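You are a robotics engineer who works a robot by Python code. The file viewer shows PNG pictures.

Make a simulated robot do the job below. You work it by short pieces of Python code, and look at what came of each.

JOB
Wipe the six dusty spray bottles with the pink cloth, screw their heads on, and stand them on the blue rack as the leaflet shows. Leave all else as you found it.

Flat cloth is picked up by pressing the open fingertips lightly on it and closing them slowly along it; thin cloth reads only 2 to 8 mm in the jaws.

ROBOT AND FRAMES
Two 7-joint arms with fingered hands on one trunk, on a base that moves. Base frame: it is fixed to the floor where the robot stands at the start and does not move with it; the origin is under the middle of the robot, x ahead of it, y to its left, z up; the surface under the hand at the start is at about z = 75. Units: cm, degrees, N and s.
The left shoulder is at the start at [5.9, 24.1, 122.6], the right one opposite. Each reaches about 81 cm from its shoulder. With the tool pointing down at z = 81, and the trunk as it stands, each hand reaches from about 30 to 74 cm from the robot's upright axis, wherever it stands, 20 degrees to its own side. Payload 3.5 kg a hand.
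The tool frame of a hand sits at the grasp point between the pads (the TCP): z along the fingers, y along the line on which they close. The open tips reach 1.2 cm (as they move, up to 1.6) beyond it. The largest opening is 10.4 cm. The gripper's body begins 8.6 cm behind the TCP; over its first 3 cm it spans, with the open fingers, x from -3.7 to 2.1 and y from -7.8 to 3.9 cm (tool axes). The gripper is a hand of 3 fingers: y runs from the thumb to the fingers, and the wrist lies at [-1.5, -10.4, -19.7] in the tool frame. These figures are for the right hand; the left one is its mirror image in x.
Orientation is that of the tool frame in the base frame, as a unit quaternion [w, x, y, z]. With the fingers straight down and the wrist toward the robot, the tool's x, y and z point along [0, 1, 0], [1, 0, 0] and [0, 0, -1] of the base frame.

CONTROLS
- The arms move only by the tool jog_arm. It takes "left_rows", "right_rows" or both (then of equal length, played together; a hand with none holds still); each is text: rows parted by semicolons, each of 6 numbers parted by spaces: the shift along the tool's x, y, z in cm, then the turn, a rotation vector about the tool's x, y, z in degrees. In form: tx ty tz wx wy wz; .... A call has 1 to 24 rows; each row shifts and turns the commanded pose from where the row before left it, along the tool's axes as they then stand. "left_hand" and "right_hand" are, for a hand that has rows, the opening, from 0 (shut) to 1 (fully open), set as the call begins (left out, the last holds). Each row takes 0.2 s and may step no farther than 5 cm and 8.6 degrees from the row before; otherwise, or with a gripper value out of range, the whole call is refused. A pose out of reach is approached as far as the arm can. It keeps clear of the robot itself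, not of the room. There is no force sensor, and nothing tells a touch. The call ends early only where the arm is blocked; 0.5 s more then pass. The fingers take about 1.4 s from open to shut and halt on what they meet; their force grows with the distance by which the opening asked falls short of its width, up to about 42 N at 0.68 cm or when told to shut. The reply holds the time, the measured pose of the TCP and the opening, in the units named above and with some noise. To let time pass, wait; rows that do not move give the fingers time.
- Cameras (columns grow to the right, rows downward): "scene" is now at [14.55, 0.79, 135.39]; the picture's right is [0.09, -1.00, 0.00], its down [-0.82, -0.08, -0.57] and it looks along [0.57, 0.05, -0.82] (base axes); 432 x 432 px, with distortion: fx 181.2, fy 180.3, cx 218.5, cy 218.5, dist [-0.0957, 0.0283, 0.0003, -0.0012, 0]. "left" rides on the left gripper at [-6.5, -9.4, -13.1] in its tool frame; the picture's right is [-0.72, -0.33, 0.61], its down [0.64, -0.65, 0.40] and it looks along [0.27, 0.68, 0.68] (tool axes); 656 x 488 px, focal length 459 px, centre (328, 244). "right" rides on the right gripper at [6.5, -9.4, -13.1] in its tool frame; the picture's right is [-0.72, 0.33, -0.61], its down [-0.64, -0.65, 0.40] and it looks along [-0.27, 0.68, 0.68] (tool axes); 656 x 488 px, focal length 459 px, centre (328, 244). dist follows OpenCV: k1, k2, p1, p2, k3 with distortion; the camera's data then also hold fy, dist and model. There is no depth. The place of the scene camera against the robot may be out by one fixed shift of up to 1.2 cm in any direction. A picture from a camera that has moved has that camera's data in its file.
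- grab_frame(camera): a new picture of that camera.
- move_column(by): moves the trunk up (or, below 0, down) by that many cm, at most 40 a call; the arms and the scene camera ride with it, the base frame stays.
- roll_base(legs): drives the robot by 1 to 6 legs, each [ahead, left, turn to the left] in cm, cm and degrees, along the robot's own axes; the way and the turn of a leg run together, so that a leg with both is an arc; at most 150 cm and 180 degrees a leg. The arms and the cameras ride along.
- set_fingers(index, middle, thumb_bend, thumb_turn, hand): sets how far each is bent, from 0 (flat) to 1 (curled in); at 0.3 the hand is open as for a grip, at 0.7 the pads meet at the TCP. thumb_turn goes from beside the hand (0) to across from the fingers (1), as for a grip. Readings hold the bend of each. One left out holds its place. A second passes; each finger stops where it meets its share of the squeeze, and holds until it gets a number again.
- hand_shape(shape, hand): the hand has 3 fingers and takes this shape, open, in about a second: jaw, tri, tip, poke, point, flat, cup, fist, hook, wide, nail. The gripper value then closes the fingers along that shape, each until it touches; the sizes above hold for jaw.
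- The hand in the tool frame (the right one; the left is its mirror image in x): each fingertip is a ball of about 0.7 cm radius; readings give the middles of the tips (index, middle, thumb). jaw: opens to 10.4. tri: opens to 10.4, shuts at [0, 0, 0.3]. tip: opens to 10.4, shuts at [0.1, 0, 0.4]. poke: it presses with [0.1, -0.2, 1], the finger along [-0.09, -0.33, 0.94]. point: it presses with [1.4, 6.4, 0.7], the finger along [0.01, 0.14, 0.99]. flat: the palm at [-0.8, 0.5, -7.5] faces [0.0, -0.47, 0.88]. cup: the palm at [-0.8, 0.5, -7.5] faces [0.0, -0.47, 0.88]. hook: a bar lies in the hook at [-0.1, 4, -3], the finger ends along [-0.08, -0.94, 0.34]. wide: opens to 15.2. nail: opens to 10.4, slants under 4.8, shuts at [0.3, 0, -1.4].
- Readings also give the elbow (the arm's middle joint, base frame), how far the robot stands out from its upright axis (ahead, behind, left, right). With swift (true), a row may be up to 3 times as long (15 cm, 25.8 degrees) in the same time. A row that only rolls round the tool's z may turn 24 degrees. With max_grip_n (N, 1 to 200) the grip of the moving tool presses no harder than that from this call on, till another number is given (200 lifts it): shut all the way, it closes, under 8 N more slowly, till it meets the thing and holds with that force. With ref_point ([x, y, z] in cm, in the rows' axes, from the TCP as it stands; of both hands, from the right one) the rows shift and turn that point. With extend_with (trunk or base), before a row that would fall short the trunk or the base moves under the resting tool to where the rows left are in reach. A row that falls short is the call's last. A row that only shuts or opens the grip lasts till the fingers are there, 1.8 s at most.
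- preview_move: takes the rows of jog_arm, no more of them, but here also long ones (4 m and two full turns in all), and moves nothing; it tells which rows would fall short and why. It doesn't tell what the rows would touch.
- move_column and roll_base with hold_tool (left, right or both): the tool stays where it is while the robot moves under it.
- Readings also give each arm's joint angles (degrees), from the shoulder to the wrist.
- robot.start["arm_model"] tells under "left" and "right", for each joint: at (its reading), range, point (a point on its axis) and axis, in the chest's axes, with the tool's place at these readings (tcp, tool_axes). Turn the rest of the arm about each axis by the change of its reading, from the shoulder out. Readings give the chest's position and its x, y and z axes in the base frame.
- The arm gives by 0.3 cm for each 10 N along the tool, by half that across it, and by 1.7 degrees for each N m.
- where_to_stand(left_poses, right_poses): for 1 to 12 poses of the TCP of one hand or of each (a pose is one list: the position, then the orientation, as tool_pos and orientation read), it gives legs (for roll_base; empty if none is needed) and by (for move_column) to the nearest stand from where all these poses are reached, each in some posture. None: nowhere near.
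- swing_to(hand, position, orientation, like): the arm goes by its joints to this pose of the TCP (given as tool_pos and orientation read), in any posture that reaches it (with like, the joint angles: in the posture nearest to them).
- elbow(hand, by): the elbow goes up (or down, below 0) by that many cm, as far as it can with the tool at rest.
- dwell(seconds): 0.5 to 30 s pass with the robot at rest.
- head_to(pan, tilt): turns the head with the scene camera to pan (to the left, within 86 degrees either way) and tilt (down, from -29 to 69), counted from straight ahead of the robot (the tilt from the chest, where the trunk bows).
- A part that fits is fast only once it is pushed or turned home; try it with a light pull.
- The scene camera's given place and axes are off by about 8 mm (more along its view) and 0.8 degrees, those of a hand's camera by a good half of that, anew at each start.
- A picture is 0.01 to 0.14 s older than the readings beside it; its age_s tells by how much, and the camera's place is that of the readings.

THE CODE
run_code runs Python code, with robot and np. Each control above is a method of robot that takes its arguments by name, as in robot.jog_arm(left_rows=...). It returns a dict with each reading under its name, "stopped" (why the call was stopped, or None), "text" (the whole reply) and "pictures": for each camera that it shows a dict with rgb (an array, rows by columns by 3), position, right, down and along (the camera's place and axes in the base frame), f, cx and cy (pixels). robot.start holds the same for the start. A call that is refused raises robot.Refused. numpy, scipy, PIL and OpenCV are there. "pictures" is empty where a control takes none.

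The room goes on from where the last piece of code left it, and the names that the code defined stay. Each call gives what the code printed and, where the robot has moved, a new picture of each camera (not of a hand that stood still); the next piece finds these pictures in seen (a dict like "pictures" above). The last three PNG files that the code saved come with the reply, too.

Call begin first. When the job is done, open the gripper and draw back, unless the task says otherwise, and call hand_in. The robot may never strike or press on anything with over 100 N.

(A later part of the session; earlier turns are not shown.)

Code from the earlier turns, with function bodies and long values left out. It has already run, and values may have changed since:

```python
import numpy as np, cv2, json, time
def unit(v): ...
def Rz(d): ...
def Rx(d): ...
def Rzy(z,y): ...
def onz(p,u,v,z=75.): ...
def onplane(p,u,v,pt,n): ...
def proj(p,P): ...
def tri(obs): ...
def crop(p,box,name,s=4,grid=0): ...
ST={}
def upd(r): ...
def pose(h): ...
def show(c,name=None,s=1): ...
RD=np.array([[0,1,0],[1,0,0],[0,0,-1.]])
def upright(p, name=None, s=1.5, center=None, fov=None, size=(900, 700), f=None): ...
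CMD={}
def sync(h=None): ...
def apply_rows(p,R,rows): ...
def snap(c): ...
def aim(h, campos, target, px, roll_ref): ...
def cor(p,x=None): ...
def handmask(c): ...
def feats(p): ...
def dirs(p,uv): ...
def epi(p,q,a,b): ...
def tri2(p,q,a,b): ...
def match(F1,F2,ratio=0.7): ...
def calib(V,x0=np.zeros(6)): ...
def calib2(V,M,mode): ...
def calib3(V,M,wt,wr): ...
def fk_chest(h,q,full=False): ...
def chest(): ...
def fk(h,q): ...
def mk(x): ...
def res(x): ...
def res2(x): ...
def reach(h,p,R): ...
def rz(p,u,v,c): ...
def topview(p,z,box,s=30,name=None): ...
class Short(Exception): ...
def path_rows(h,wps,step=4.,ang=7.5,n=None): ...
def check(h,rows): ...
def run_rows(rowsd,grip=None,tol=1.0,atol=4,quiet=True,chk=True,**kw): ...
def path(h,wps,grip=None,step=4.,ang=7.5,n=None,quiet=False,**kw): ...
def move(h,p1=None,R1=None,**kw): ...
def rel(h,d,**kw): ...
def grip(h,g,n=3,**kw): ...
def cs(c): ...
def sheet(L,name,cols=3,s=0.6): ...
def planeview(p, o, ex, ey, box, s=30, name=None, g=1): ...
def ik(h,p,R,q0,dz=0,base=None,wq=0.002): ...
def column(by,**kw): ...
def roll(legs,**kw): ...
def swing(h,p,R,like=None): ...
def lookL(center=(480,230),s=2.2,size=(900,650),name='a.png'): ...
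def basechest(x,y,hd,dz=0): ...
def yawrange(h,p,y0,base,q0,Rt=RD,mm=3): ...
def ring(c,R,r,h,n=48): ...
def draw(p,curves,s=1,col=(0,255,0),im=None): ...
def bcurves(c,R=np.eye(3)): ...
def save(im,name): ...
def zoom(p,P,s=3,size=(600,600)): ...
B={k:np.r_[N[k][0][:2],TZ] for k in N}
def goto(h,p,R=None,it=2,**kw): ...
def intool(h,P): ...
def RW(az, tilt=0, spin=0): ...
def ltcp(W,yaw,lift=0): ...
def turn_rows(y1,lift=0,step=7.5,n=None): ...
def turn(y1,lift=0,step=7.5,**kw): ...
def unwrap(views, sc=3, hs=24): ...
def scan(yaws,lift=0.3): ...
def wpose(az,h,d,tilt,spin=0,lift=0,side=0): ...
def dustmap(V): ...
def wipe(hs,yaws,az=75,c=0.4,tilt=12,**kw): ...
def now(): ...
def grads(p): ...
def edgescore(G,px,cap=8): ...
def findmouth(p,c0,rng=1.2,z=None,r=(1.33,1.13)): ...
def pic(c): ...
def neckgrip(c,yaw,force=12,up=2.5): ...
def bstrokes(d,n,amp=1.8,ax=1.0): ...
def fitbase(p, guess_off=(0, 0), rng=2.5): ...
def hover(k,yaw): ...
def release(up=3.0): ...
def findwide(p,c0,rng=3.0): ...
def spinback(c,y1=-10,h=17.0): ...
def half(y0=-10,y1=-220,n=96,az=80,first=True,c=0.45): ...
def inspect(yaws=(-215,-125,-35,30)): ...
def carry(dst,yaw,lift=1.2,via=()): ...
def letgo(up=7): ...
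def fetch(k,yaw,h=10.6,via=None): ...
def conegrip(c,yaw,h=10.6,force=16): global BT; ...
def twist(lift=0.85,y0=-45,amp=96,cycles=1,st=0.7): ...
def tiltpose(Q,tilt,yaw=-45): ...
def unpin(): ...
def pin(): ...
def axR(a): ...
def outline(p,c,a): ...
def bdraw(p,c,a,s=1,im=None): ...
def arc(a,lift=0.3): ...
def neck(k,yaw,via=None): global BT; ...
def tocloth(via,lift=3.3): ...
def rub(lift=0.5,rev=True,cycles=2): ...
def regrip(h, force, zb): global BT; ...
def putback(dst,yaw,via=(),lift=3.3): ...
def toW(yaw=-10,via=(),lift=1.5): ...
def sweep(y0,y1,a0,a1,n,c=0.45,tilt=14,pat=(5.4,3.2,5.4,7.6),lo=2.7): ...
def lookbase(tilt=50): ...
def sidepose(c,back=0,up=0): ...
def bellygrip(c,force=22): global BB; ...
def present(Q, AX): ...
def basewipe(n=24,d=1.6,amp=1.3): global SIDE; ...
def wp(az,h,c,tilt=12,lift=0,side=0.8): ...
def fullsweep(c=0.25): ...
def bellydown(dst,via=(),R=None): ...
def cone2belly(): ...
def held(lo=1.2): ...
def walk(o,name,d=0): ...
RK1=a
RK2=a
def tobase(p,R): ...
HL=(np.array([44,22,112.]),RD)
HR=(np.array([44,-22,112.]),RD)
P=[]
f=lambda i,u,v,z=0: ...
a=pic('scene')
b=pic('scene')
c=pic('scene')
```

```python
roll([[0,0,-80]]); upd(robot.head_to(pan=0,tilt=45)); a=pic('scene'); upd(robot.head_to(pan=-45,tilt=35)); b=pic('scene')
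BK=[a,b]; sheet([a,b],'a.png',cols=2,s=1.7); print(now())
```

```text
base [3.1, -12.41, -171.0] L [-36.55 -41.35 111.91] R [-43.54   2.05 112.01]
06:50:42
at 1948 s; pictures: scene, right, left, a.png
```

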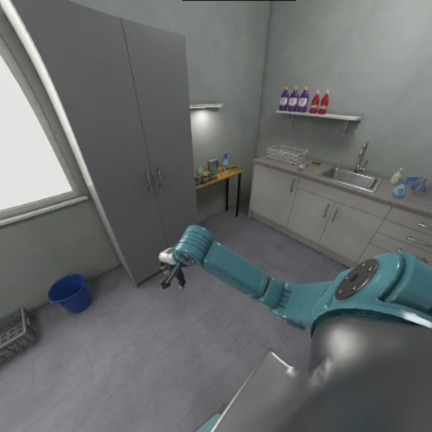

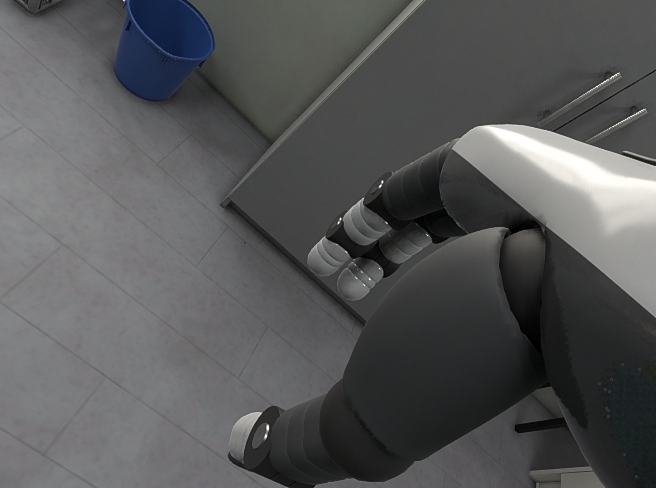

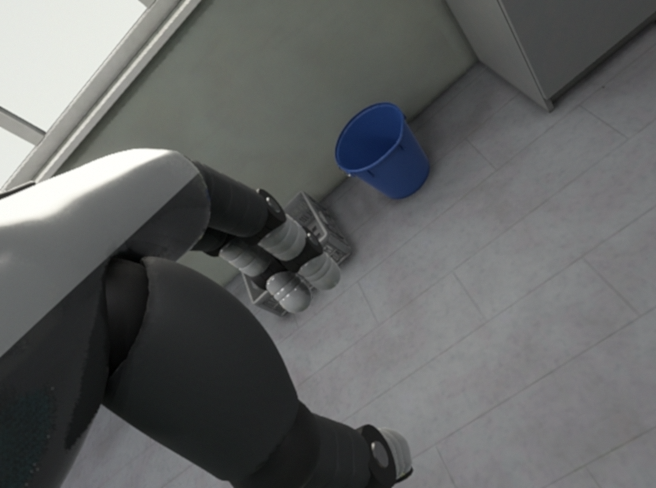

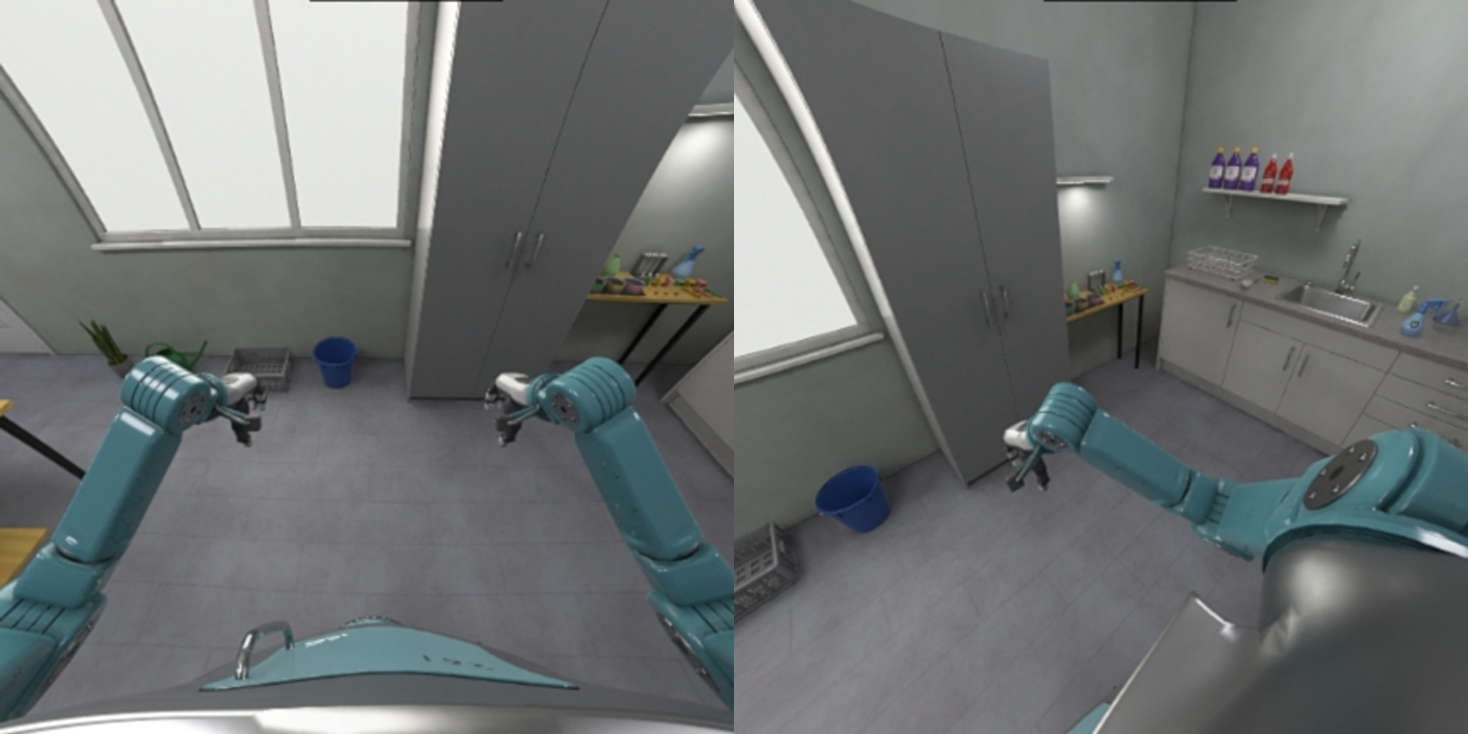

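```python
def drive(x,y,hd=None,first='move',**kw):
    bx,by,bh=ST['robot x, y, heading']; hd=bh if hd is None else hd
    dh=(hd-bh+180)%360-180; legs=[]
    if first=='turn':
        if abs(dh)>0.3: legs.append([0,0,dh])
        d=Rz(-hd)@np.array([x-bx,y-by,0])
        if np.hypot(d[0],d[1])>0.3: legs.append([float(d[0]),float(d[1]),0])
    else:
        d=Rz(-bh)@np.array([x-bx,y-by,0])
        if np.hypot(d[0],d[1])>0.3: legs.append([float(d[0]),float(d[1]),0])
        if abs(dh)>0.3: legs.append([0,0,dh])
    r=roll([[float(v) for v in l] for l in legs],**kw)
    if r.get('stopped'): print(r['text'][:400]); raise Short('base stopped')
    return r
drive(-45,5,7)
column(-40); column(-11)
upd(robot.head_to(pan=5,tilt=25)); a=pic('scene'); UT=[a]
save(cv2.resize(a['rgb'],None,fx=2.5,fy=2.5,interpolation=cv2.INTER_CUBIC),'a.png'); print(ST['trunk travel left (down, up)'],ST['stands out'],now())
```

```text
base [-44.52, 4.7, 2.4] L [ -1.7   28.57 111.98] R [  0.2  -15.41 111.95]
chest [-33.24, 5.25, 102.63] [0.9485, 0.0404, -0.3141] L [-1.61 28.61 71.02] R [  0.47 -15.28  71.11]
chest [-28.08, 5.46, 91.76] [0.8877, 0.0378, -0.4589] L [-1.61 28.56 55.29] R [  0.27 -15.3   55.3 ]
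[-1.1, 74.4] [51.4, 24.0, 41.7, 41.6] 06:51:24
at 1968 s; pictures: scene, right, left, a.png
```

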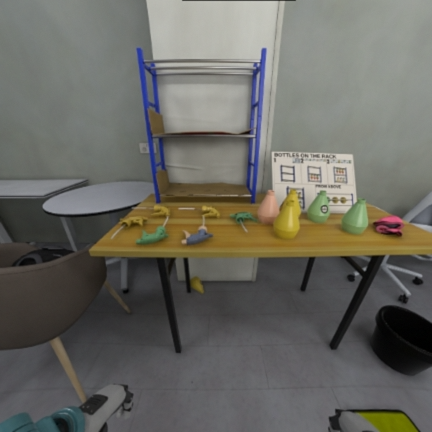

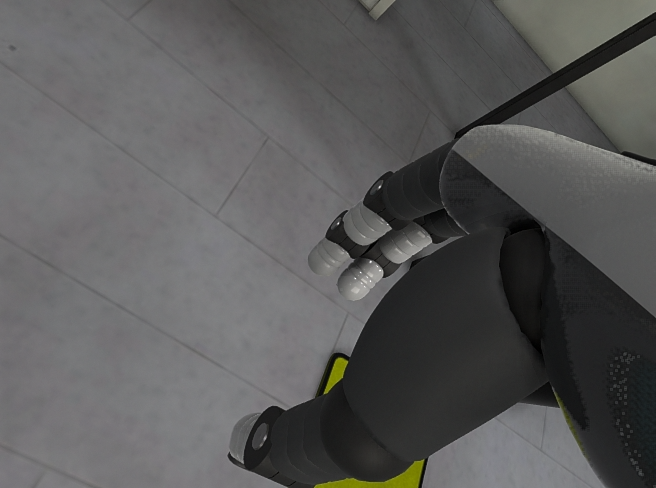

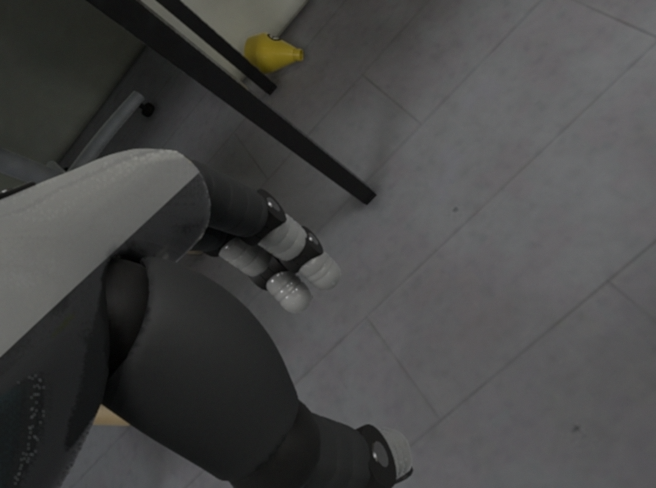

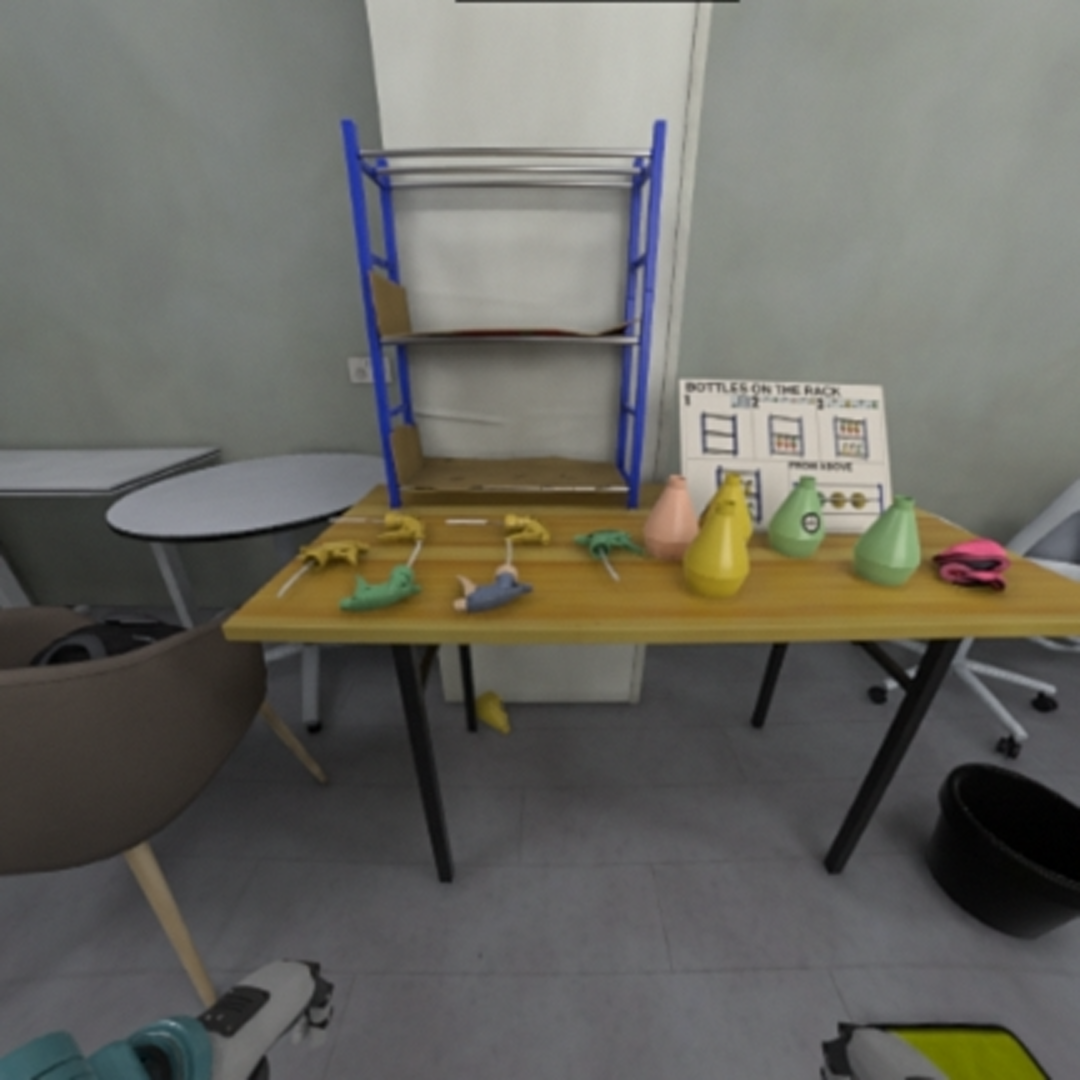

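```python
l=cs('left'); r=pic('right'); UT+= [l,r]
s=2.5
for n,uv in dict(FLfoot=(446,882),FRfoot=(833,873),RLfoot=(472,733),RRfoot=(757,728),pillarL=(443,703),pillarR=(638,703),wall=(700,668),chair1=(326,782),chair2=(213,1005),roundfoot=(312,733)).items(): print(n,onz(a,uv[0]/s-.3,uv[1]/s-.3,0))
print('L: FL',onz(l,370,202,0),'RL',onz(l,272,92,0),'mouth',onz(l,300,55,1.4),'belly',onz(l,260,50,4.3))
print(tri([(l,300,55),(a,506/s-.3,729/s-.3)]),tri([(l,260,50),(a,488/s-.3,706/s-.3)]))
im=draw(a,sum([bcurves(c) for c in B.values()],[]),s=2.5); save(im[350:700,500:1000],'b.png')
crop(l,(200,0,360,120),'a.png',s=6)
```

```text
FLfoot [40.3  36.45  0.  ]
FRfoot [ 52.08 -50.28   0.  ]
RLfoot [82.88 42.37  0.  ]
RRfoot [ 95.01 -44.32   0.  ]
pillarL [93.73 55.21 -0.  ]
pillarR [102.05  -7.91   0.  ]
wall [122.22 -31.15   0.  ]
chair1 [59.9  77.03  0.  ]
chair2 [14.07 71.6   0.  ]
roundfoot [75.07 90.8   0.  ]
L: FL [41.04 35.91  0.  ] RL [84.16 41.44  0.  ] mouth [84.68 30.73  1.4 ] belly [92.98 37.48  4.3 ]
(array([82.45, 31.08,  3.41]), [0.65, 0.65]) (array([84.26, 36.6 , 10.24]), [0.55, 0.55])
at 1968 s; pictures: scene, b.png, a.png
```

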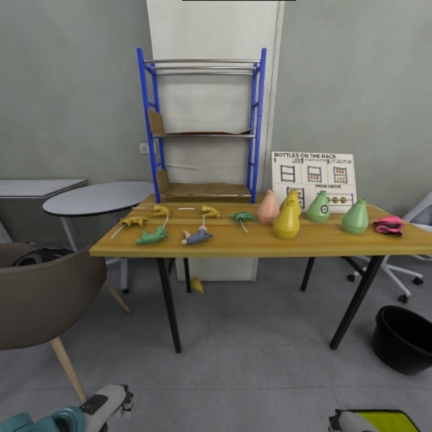

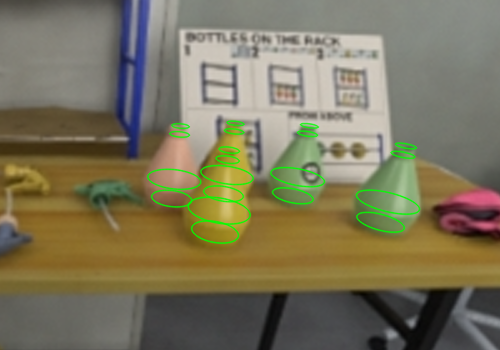

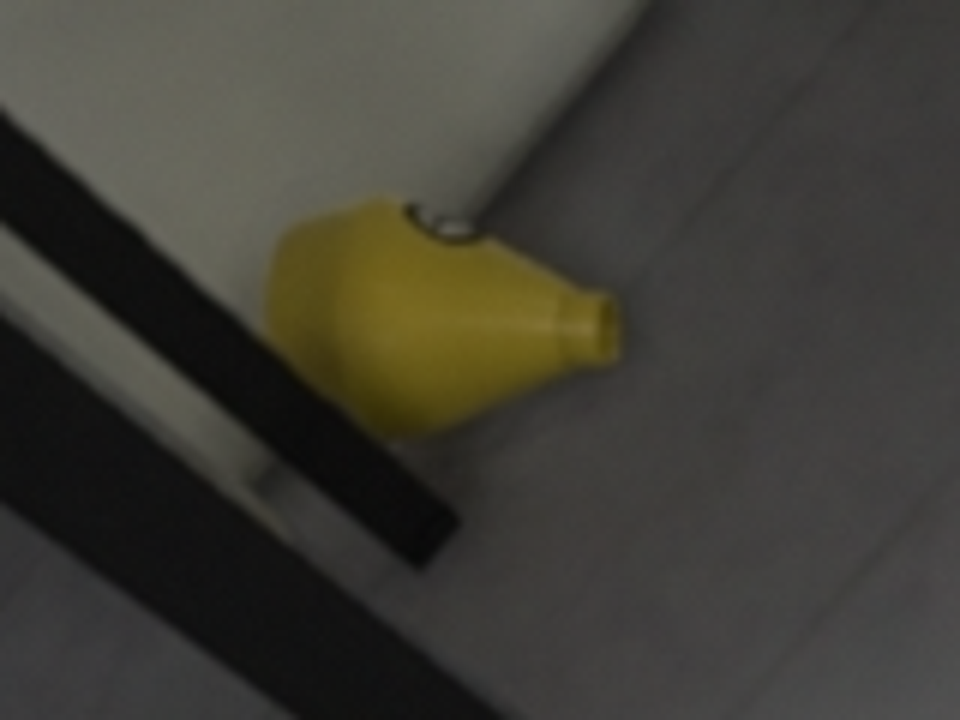

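```python
column(31); column(20)
print(ST['trunk travel left (down, up)'])
# look toward the left-rear bench and the kitchen with the left hand camera
def lookat(h,campos,target,px=None,s=2.2,size=(1000,700),az=None):
    px=px or ((470,170) if h=='left' else (186,170))
    d=np.array(target,float)-campos; a=np.degrees(np.arctan2(d[1],d[0]))
    p,R=aim(h,campos,target,px,Rz(a)@RD@Rx(-35)); return p,R
drive(-50,20,130,first='turn')
upd(robot.head_to(pan=0,tilt=25)); a=pic('scene'); save(cv2.resize(a['rgb'],None,fx=2.5,fy=2.5,interpolation=cv2.INTER_CUBIC),'a.png'); print(now())
```

```text
chest [-40.48, 4.88, 122.61] [0.9928, 0.0423, -0.1118] L [-1.71 28.69 86.36] R [  0.42 -15.31  86.25]
chest [-43.78, 4.73, 142.55] [0.9989, 0.0426, -0.0179] L [ -1.59  28.6  106.4 ] R [  0.44 -15.25 106.35]
[-52.1, 23.4]
base [-49.77, 19.83, 130.4] L [-95.03  39.08 106.3 ] R [-61.45  67.59 106.29]
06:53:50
at 1986 s; pictures: scene, right, left, a.png
```

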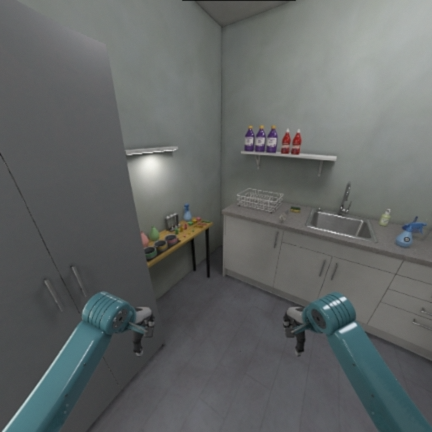

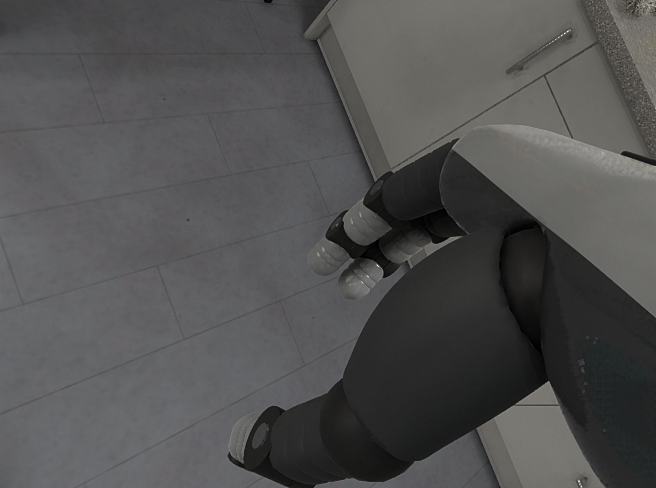

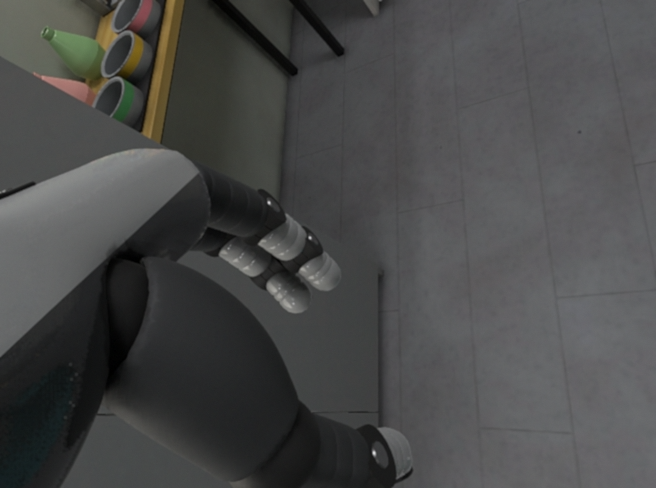

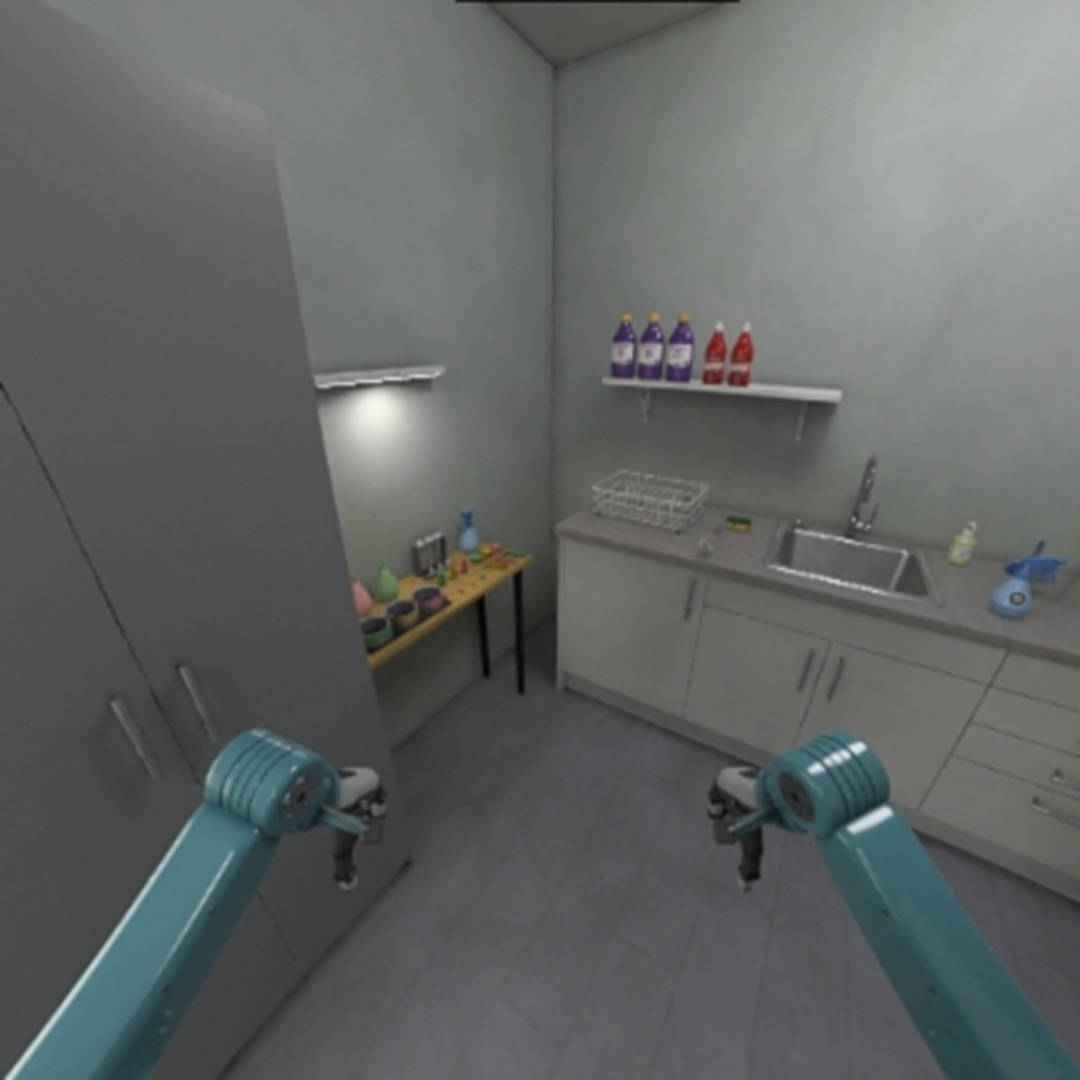

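```python
drive(-20,-10,0,first='turn')
drive(8,-16,-5,first='turn')
upd(robot.head_to(pan=0,tilt=50))
p,R=aim('right',[52,-62,112],[84,-35,88],(200,170),Rz(30)@RD@Rx(-25)); print(p,R)
path('right',[(p,R)],grip=0.4)
r=cs('right'); LF0=r; save(upright(r,None,s=1.5,center=(230,200),size=(1000,800))['rgb'],'a.png'); print(now())
```

```text
base [-20.38, -10.63, -1.3] L [ 23.69  10.47 106.29] R [ 22.89 -33.48 106.33]
base [7.6, -15.69, -4.7] L [ 53.24   2.59 106.4 ] R [ 49.63 -41.3  106.33]
[ 66.08 -59.13 102.21] [[-0.59  0.77  0.23]
 [ 0.81  0.55  0.22]
 [ 0.05  0.31 -0.95]]
Traceback (most recent call last):
  File "code155", line 5, in <module>
    path('right',[(p,R)],grip=0.4)
    ~~~~^^^^^^^^^^^^^^^^^^^^^^^^^^
Short: chunk 0: right hand would fall short: row 7 (row 7: the arm is stretched; short by 2.0 cm and 4.0 degrees; the last pose is in reach with the trunk moved by -5.0 cm; with extend_with the robot looks for a place from which the rows are in reach)
right fingertips at the last pose, as now bent (base frame): [[68.7, -56.5, 103.1], [69.8, -57.8, 103.0], [63.0, -61.2, 100.7]]
at 1999 s; pictures: scene, right, left
```

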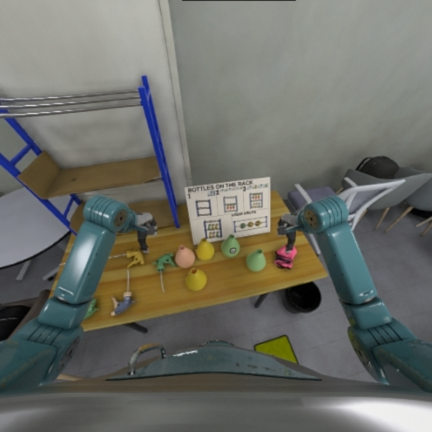

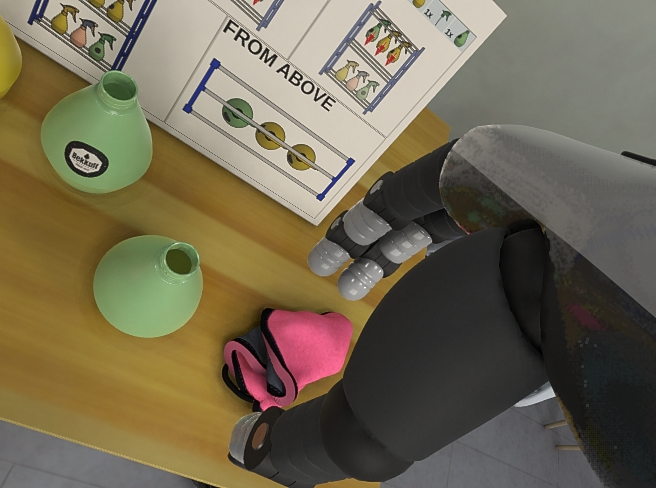

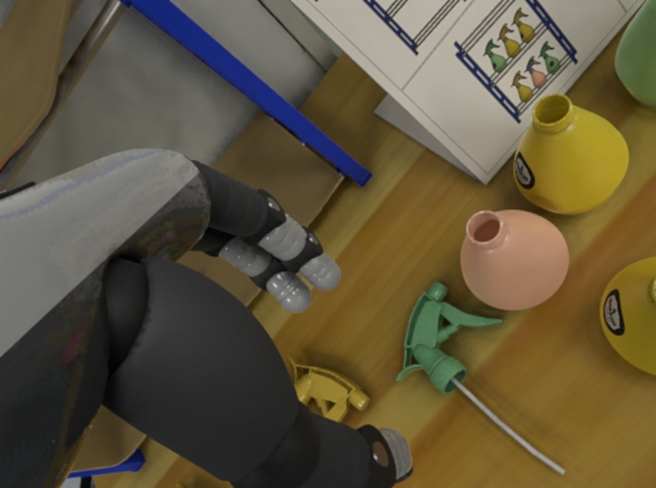

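```python
r0=cs('right'); l0=pic('left')
column(-18,hold_tool='both')
LBL=np.array([70.24,-8.69,75.1]);LBR=np.array([75.1,-50.2,75.1]);LTL=np.array([85,-7,101.4]);LTR=LTL+LBR-LBL
print(onz(r0,316,227,75.3),onz(l0,486,184,75.3))
move('right',[58,-50,106],Rz(15)@RD@Rx(-15),grip=0.0)
r=cs('right'); print(tri([(r0,316,227),(r,*proj(r,LBR))]))
sheet([draw(r0,[np.array([LBL,LBR,LTR,LTL,LBL])]),draw(r,[np.array([LBL,LBR,LTR,LTL,LBL])])],'a.png',cols=2,s=1); print(now())
```

```text
chest [11.11, -16.03, 124.84] [0.992, -0.0816, -0.0959] L [ 53.19   2.46 106.43] R [ 49.56 -41.28 106.39]
[ 75.   -50.05  75.3 ] [70.25 -8.89 75.3 ]
right at [ 57.97 -50.14 105.82] err [-0.03 -0.14 -0.18] 0.2 deg gap 0.16 q [37.0, 58.2, -19.2, 115.3, 57.5, -64.3, 15.5]
(array([ 75.34, -50.22,  74.8 ]), [0.01, 0.01])
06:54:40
at 2006 s; pictures: scene, right, a.png
```

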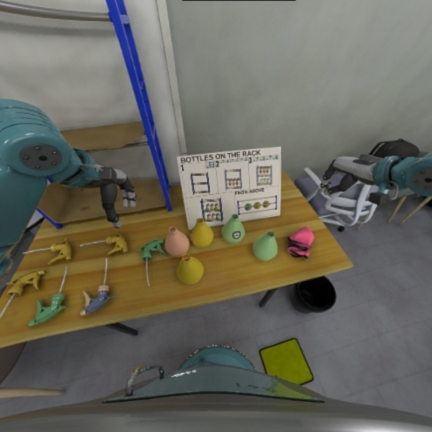

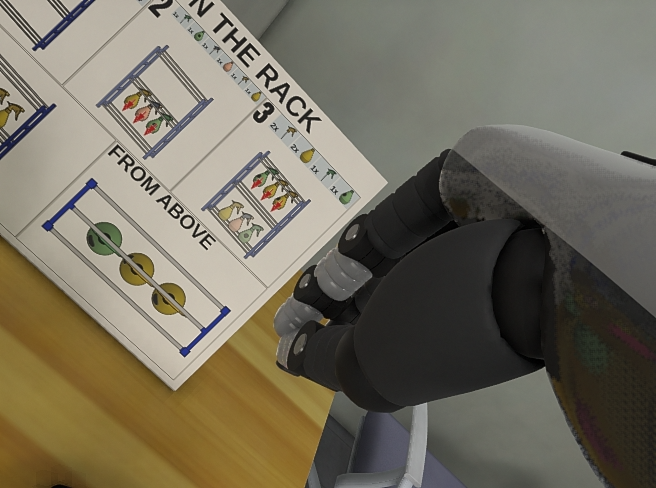

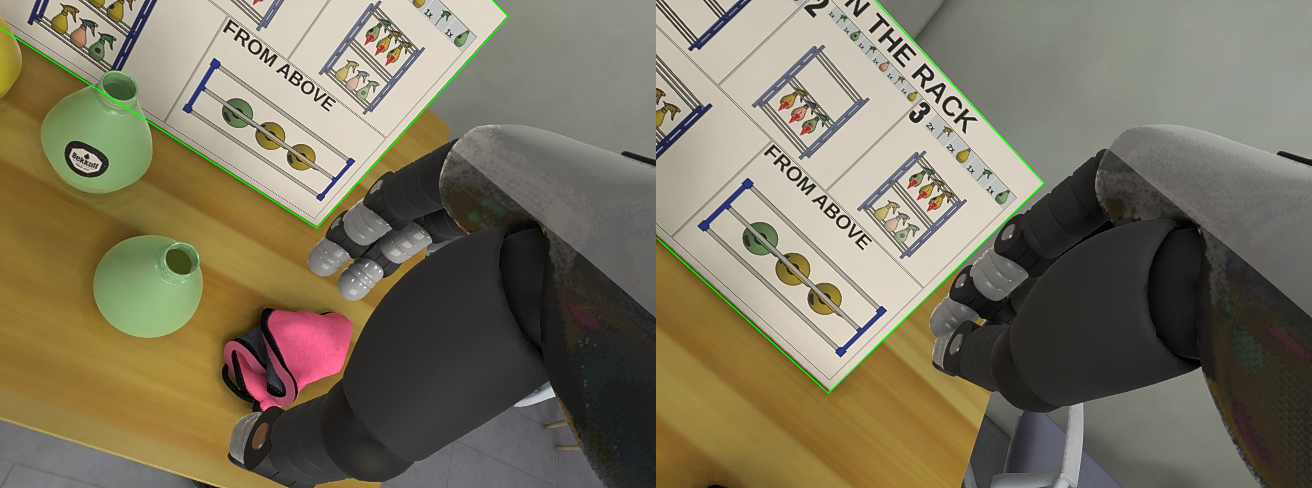

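```python
LN=unit(np.cross(LTL-LBL,LBR-LBL)); LN*=-np.sign(LN[0]); print(LN)
Pt=LBR+0.5*(LTR-LBR)+unit(LBL-LBR)*3
R=Rzy(Rz(7)@[np.cos(np.radians(55)),0,-np.sin(np.radians(55))],[0,0,1])
def tipgap(h,P,N):
    p,R=pose(h); return ((p+np.array(ST[h+'_fingertips'])@R.T-P)@N-0.7)
T=np.array(ST['right_fingertips'])@R.T; off=-(T@LN).min()+0.7
move('right',Pt+LN*(off+5),R); sync(); move('right',Pt+LN*(off+1),R,step=2); sync()
ra=cs('right'); print(tipgap('right',Pt,LN))
p0=pose('right')[0]; g0=tipgap('right',Pt,LN).min()
out=[]
for d in (0,0.3,0.6):
    move('right',p0-LN*(g0+d),R,quiet=True); upd(robot.dwell(seconds=0.5))
    print(d,tipgap('right',Pt,LN),'err',(pose('right')[0]-CMD['right'][0])@LN,ST['right_fingertips'])
rb=cs('right')
move('right',Pt+LN*(off+1),R,step=2); rc=cs('right')
sheet([draw(x,[np.array([LBL,LBR,LTR,LTL,LBL])]) for x in (ra,rb,rc)],'a.png',cols=3,s=0.8); print(now())
```

```text
[-0.86 -0.1   0.49]
right at [ 76.76 -46.82  91.14] err [-0.01  0.18 -0.16] 0.4 deg gap 0.0 q [44.1, 24.9, -31.2, 63.1, 32.9, -18.4, 4.3]
right at [ 80.37 -46.7   89.5 ] err [ 0.14 -0.1   0.17] 0.5 deg gap 0.0 q [57.7, 22.8, -53.2, 41.5, 54.3, -3.9, -1.1]
[1.03 1.15 1.37]
0 [0.15 0.27 0.49] err 0.14935478424955895 [[0.57, 0.21, 0.38], [-0.99, 0.13, 0.27], [-0.07, -0.09, 0.14]]
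0.3 [-0.18 -0.05  0.16] err 0.12184328159075854 [[0.58, 0.27, 0.35], [-0.99, 0.13, 0.27], [-0.07, -0.09, 0.14]]
0.6 [-0.26 -0.24 -0.02] err 0.23999688159618243 [[0.57, 0.11, 0.31], [-0.99, 0.13, 0.27], [-0.07, -0.09, 0.14]]
right at [ 79.96 -46.76  89.28] err [-0.27 -0.16 -0.05] 0.2 deg gap 0.0 q [54.2, 20.9, -42.9, 43.0, 55.1, -7.4, -11.5]
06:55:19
at 2016 s; pictures: scene, right, a.png
```

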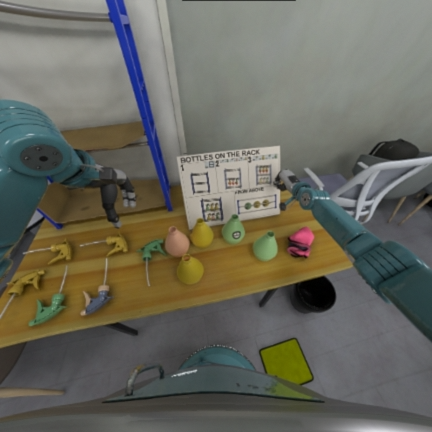

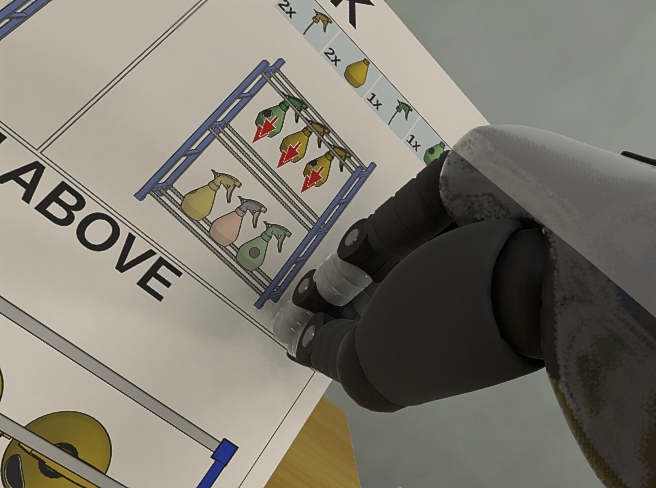

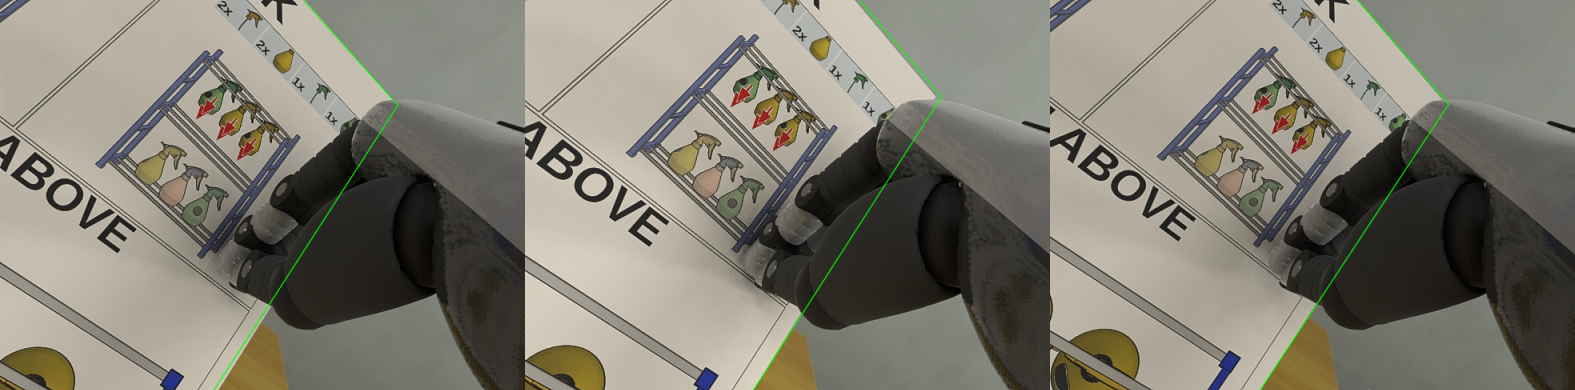

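```python
def shift(p,q):
    F1=feats(p);F2=feats(q);m=match(F1,F2,0.6)
    A=np.array([onplane(p,*F1[0][i],LBL,LN) for i in m[:,0]]);Bq=np.array([onplane(q,*F2[0][i],LBL,LN) for i in m[:,1]])
    d=Bq-A; k=np.linalg.norm(d-np.median(d,0),axis=1)<0.3
    return k.sum(),np.median(d[k],0),d[k].std(0)
for n,x in dict(ra=ra,rb=rb,rc=rc).items(): print(n,shift(r,x))
print(shift(ra,rc))
```

```text
ra (np.int64(65), array([ 0.08, -0.2 ,  0.1 ]), array([0.02, 0.03, 0.04]))
rb (np.int64(44), array([ 0.24, -0.32,  0.33]), array([0.06, 0.08, 0.1 ]))
rc (np.int64(64), array([ 0.22, -0.26,  0.33]), array([0.06, 0.09, 0.09]))
(np.int64(311), array([0.07, 0.  , 0.13]), array([0.06, 0.08, 0.1 ]))
at 2016 s; pictures: none, as the robot has not moved
```

```python
sync(); p0=pose('right')[0]; g0=tipgap('right',Pt,LN).min(); print(g0)
for d in (0.4,0.7,1.0):
    move('right',p0-LN*(g0+d),R,quiet=True); upd(robot.dwell(seconds=0.5))
    e=(pose('right')[0]-CMD['right'][0])@LN
    print(d,tipgap('right',Pt,LN),'err',e,ST['right_fingertips'])
    if e>0.45: break
rb=cs('right')
move('right',p0,R,step=2); rd=cs('right')
print(shift(rc,rb),shift(rc,rd))
sheet([draw(x,[np.array([LBL,LBR,LTR,LTL,LBL])]) for x in (rc,rb,rd)],'a.png',cols=3,s=0.8); print(now())
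```

```text
1.319686901666919
0.4 [-0.36 -0.28 -0.06] err 0.041823666734869286 [[0.6, 0.19, 0.34], [-0.99, 0.13, 0.27], [-0.07, -0.09, 0.14]]
0.7 [-0.51 -0.56 -0.35] err 0.05380760266187481 [[0.61, 0.1, 0.23], [-0.99, 0.13, 0.27], [-0.07, -0.09, 0.14]]
1.0 [-0.85 -0.91 -0.69] err 0.007958551961714404 [[0.61, 0.1, 0.23], [-0.99, 0.13, 0.27], [-0.07, -0.09, 0.14]]
right at [ 80.05 -46.62  89.34] err [0.06 0.09 0.03] 0.1 deg gap 0.0 q [59.5, 24.3, -60.6, 41.9, 22.8, -2.6, 36.5]
(np.int64(254), array([ 0.03, -0.04,  0.04]), array([0.07, 0.08, 0.11])) (np.int64(425), array([ 0.02, -0.03,  0.02]), array([0.06, 0.08, 0.1 ]))
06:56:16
at 2024 s; pictures: scene, a.png
```

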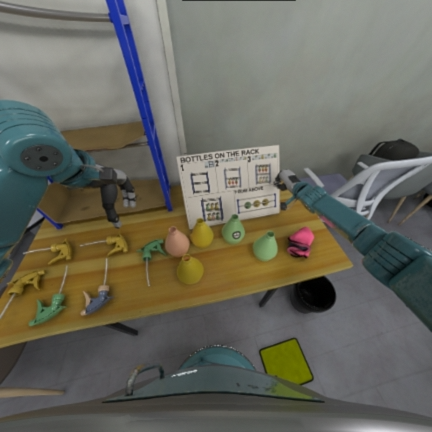

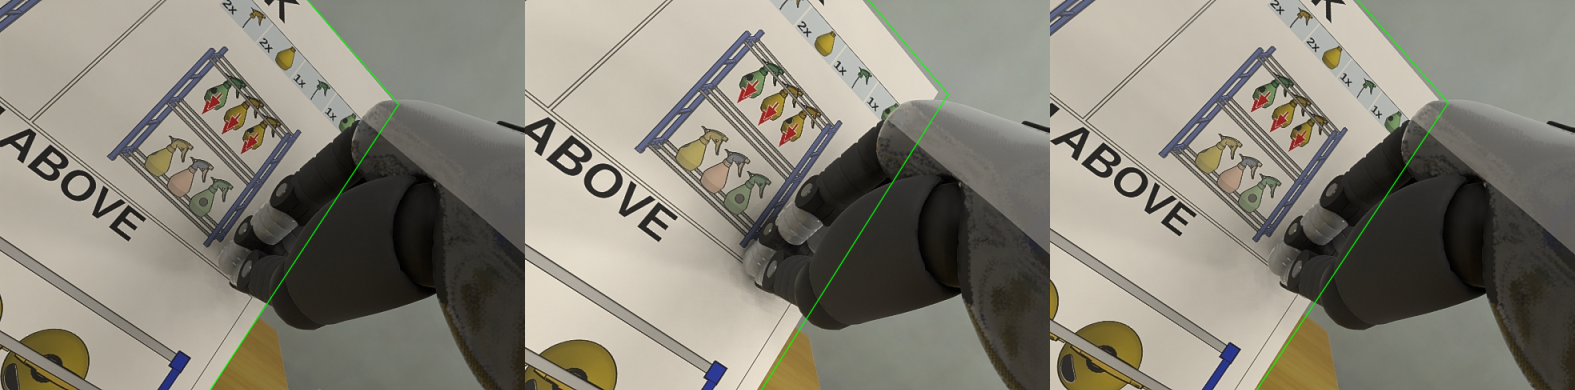

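```python
move('right',Pt+LN*(off+8),R); move('right',[58,-50,106],Rz(15)@RD@Rx(-15))
r1=cs('right'); print(onz(r1,174,390,75.3))
for uv in [(511,149),(656,203),(580,62),(580,75),(615,80)]: print(uv,onz(RK1,*uv,75.4))
print(onz(l0,376,113,75.4))
crop(RK1,(480,0,656,220),'a.png',s=4); crop(RK2,(430,0,656,260),'b.png',s=3)
save(draw(r1,[np.array([LBL,LBR,LTR,LTL,LBL])],s=1.5),'c.png')
```

```text
right at [ 74.29 -47.4   92.88] err [ 0.12 -0.09  0.1 ] 0.3 deg gap 0.0 q [45.6, 36.3, -45.3, 74.2, 16.1, -19.0, 36.7]
right at [ 58.   -49.78 105.91] err [ 0.    0.22 -0.09] 0.3 deg gap 0.0 q [60.1, 71.4, -52.4, 115.3, 61.3, -49.2, 26.3]
[ 75.41 -49.69  75.3 ]
(511, 149) [88.69 -6.37 75.4 ]
(656, 203) [76.73 -7.56 75.4 ]
(580, 62) [ 89.52 -15.46  75.4 ]
(580, 75) [ 88.6  -14.39  75.4 ]
(615, 80) [ 85.73 -14.84  75.4 ]
[88.58 -6.64 75.4 ]
at 2027 s; pictures: scene, right, a.png, b.png, c.png
```

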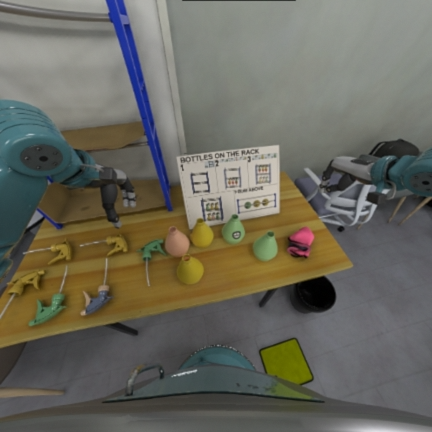

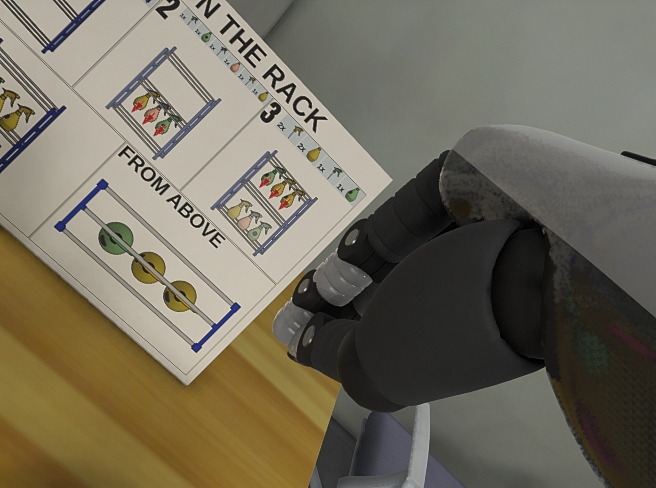

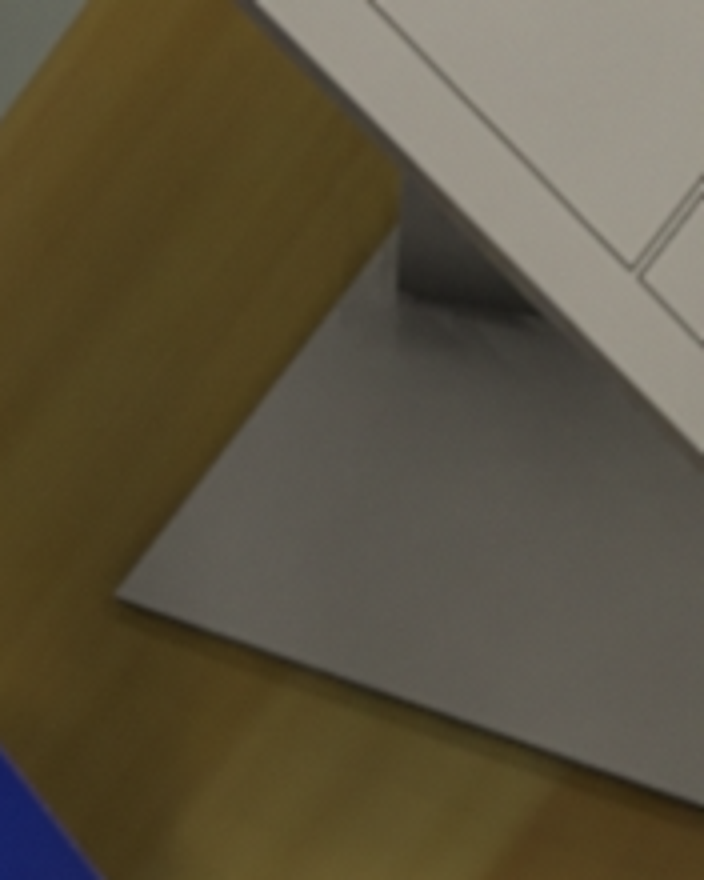

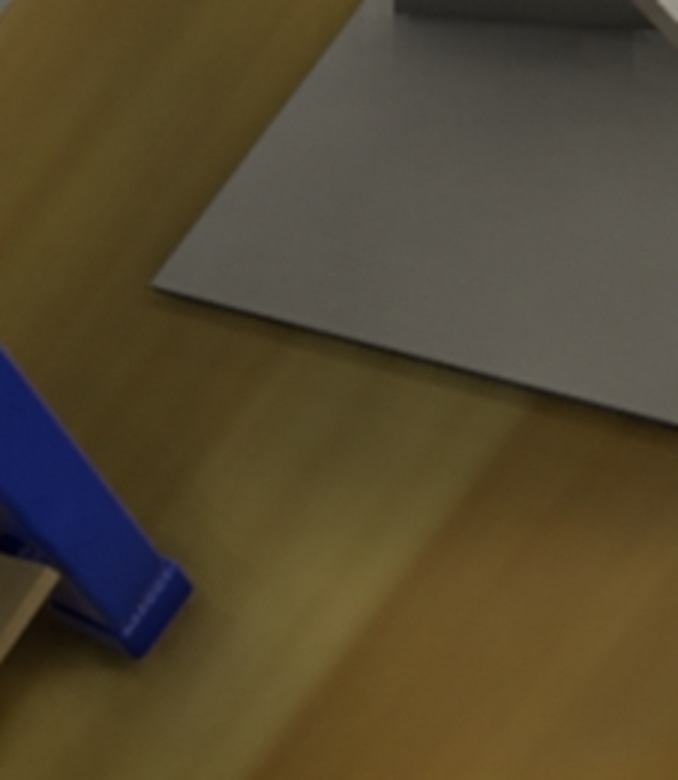

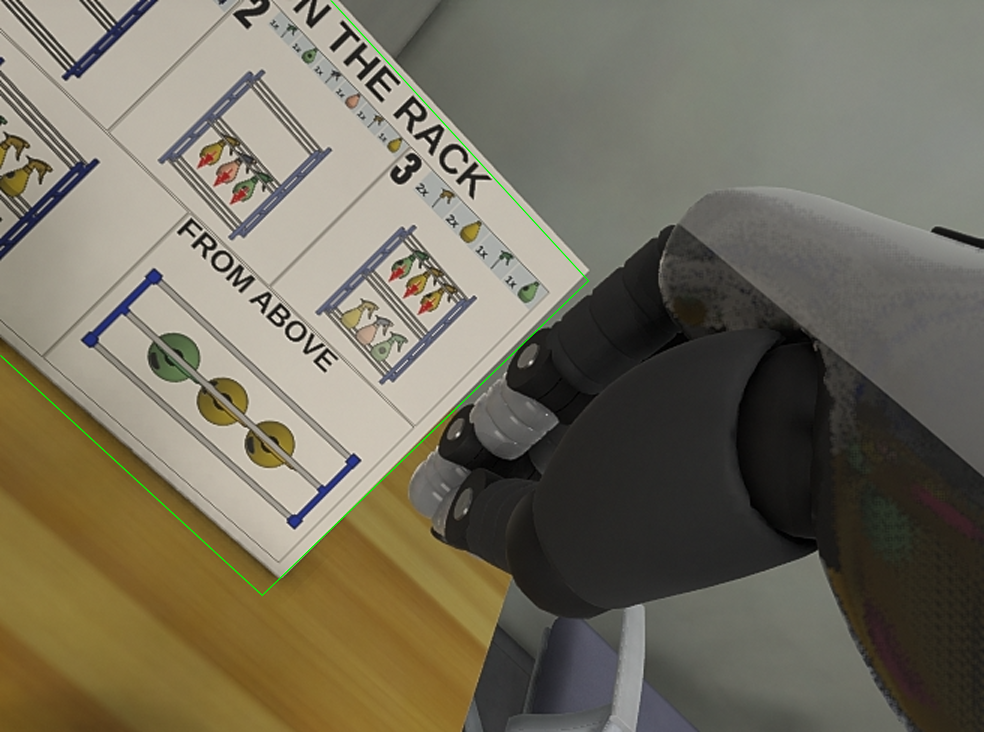

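```python
move('right',*tobase([44,-22,106],RD),grip=0.6)
drive(0,12,7)
upd(robot.head_to(pan=8,tilt=25))
RKV=[]
for h,cp,tg,px in [('right',[42,2,125],[86,28,100],(210,190)),('left',[38,44,122],[86,24,100],(450,200))]:
    d=np.array(tg,float)-cp; az=np.degrees(np.arctan2(d[1],d[0]))
    p,R=aim(h,cp,tg,px,Rz(7)@RD@Rx(45)); print(h,p,R[:,2])
    try: move(h,p,R)
    except Short as e: print(e)
    RKV.append(cs(h))
save(upright(RKV[0],None,s=1.3,center=(250,220),size=(1000,900))['rgb'],'a.png');save(upright(RKV[1],None,s=1.3,center=(410,220),size=(1000,900))['rgb'],'b.png'); print(now())
```

```text
right at [ 49.78 -41.3  105.93] err [ 0.14 -0.08 -0.07] 0.2 deg gap 6.28 q [67.6, 56.0, -54.8, 133.8, 51.2, -94.8, 65.1]
base [0.23, 11.79, 7.6] L [ 40.73  39.32 106.35] R [ 46.77  -4.14 105.77]
right [ 55.65   3.99 114.41] [ 0.22  0.45 -0.86]
right at [ 55.82   3.83 114.57] err [ 0.17 -0.16  0.16] 0.3 deg gap 6.25 q [64.8, 50.4, -45.2, 120.9, 48.5, -65.4, 60.5]
left [ 52.12  43.33 111.88] [ 0.33 -0.5  -0.8 ]
left at [ 52.12  43.53 111.86] err [-0.    0.2  -0.03] 0.2 deg gap 6.29 q [37.6, 44.1, -8.4, 109.3, 65.0, -63.1, 24.8]
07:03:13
at 2038 s; pictures: scene, right, left, a.png, b.png
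```

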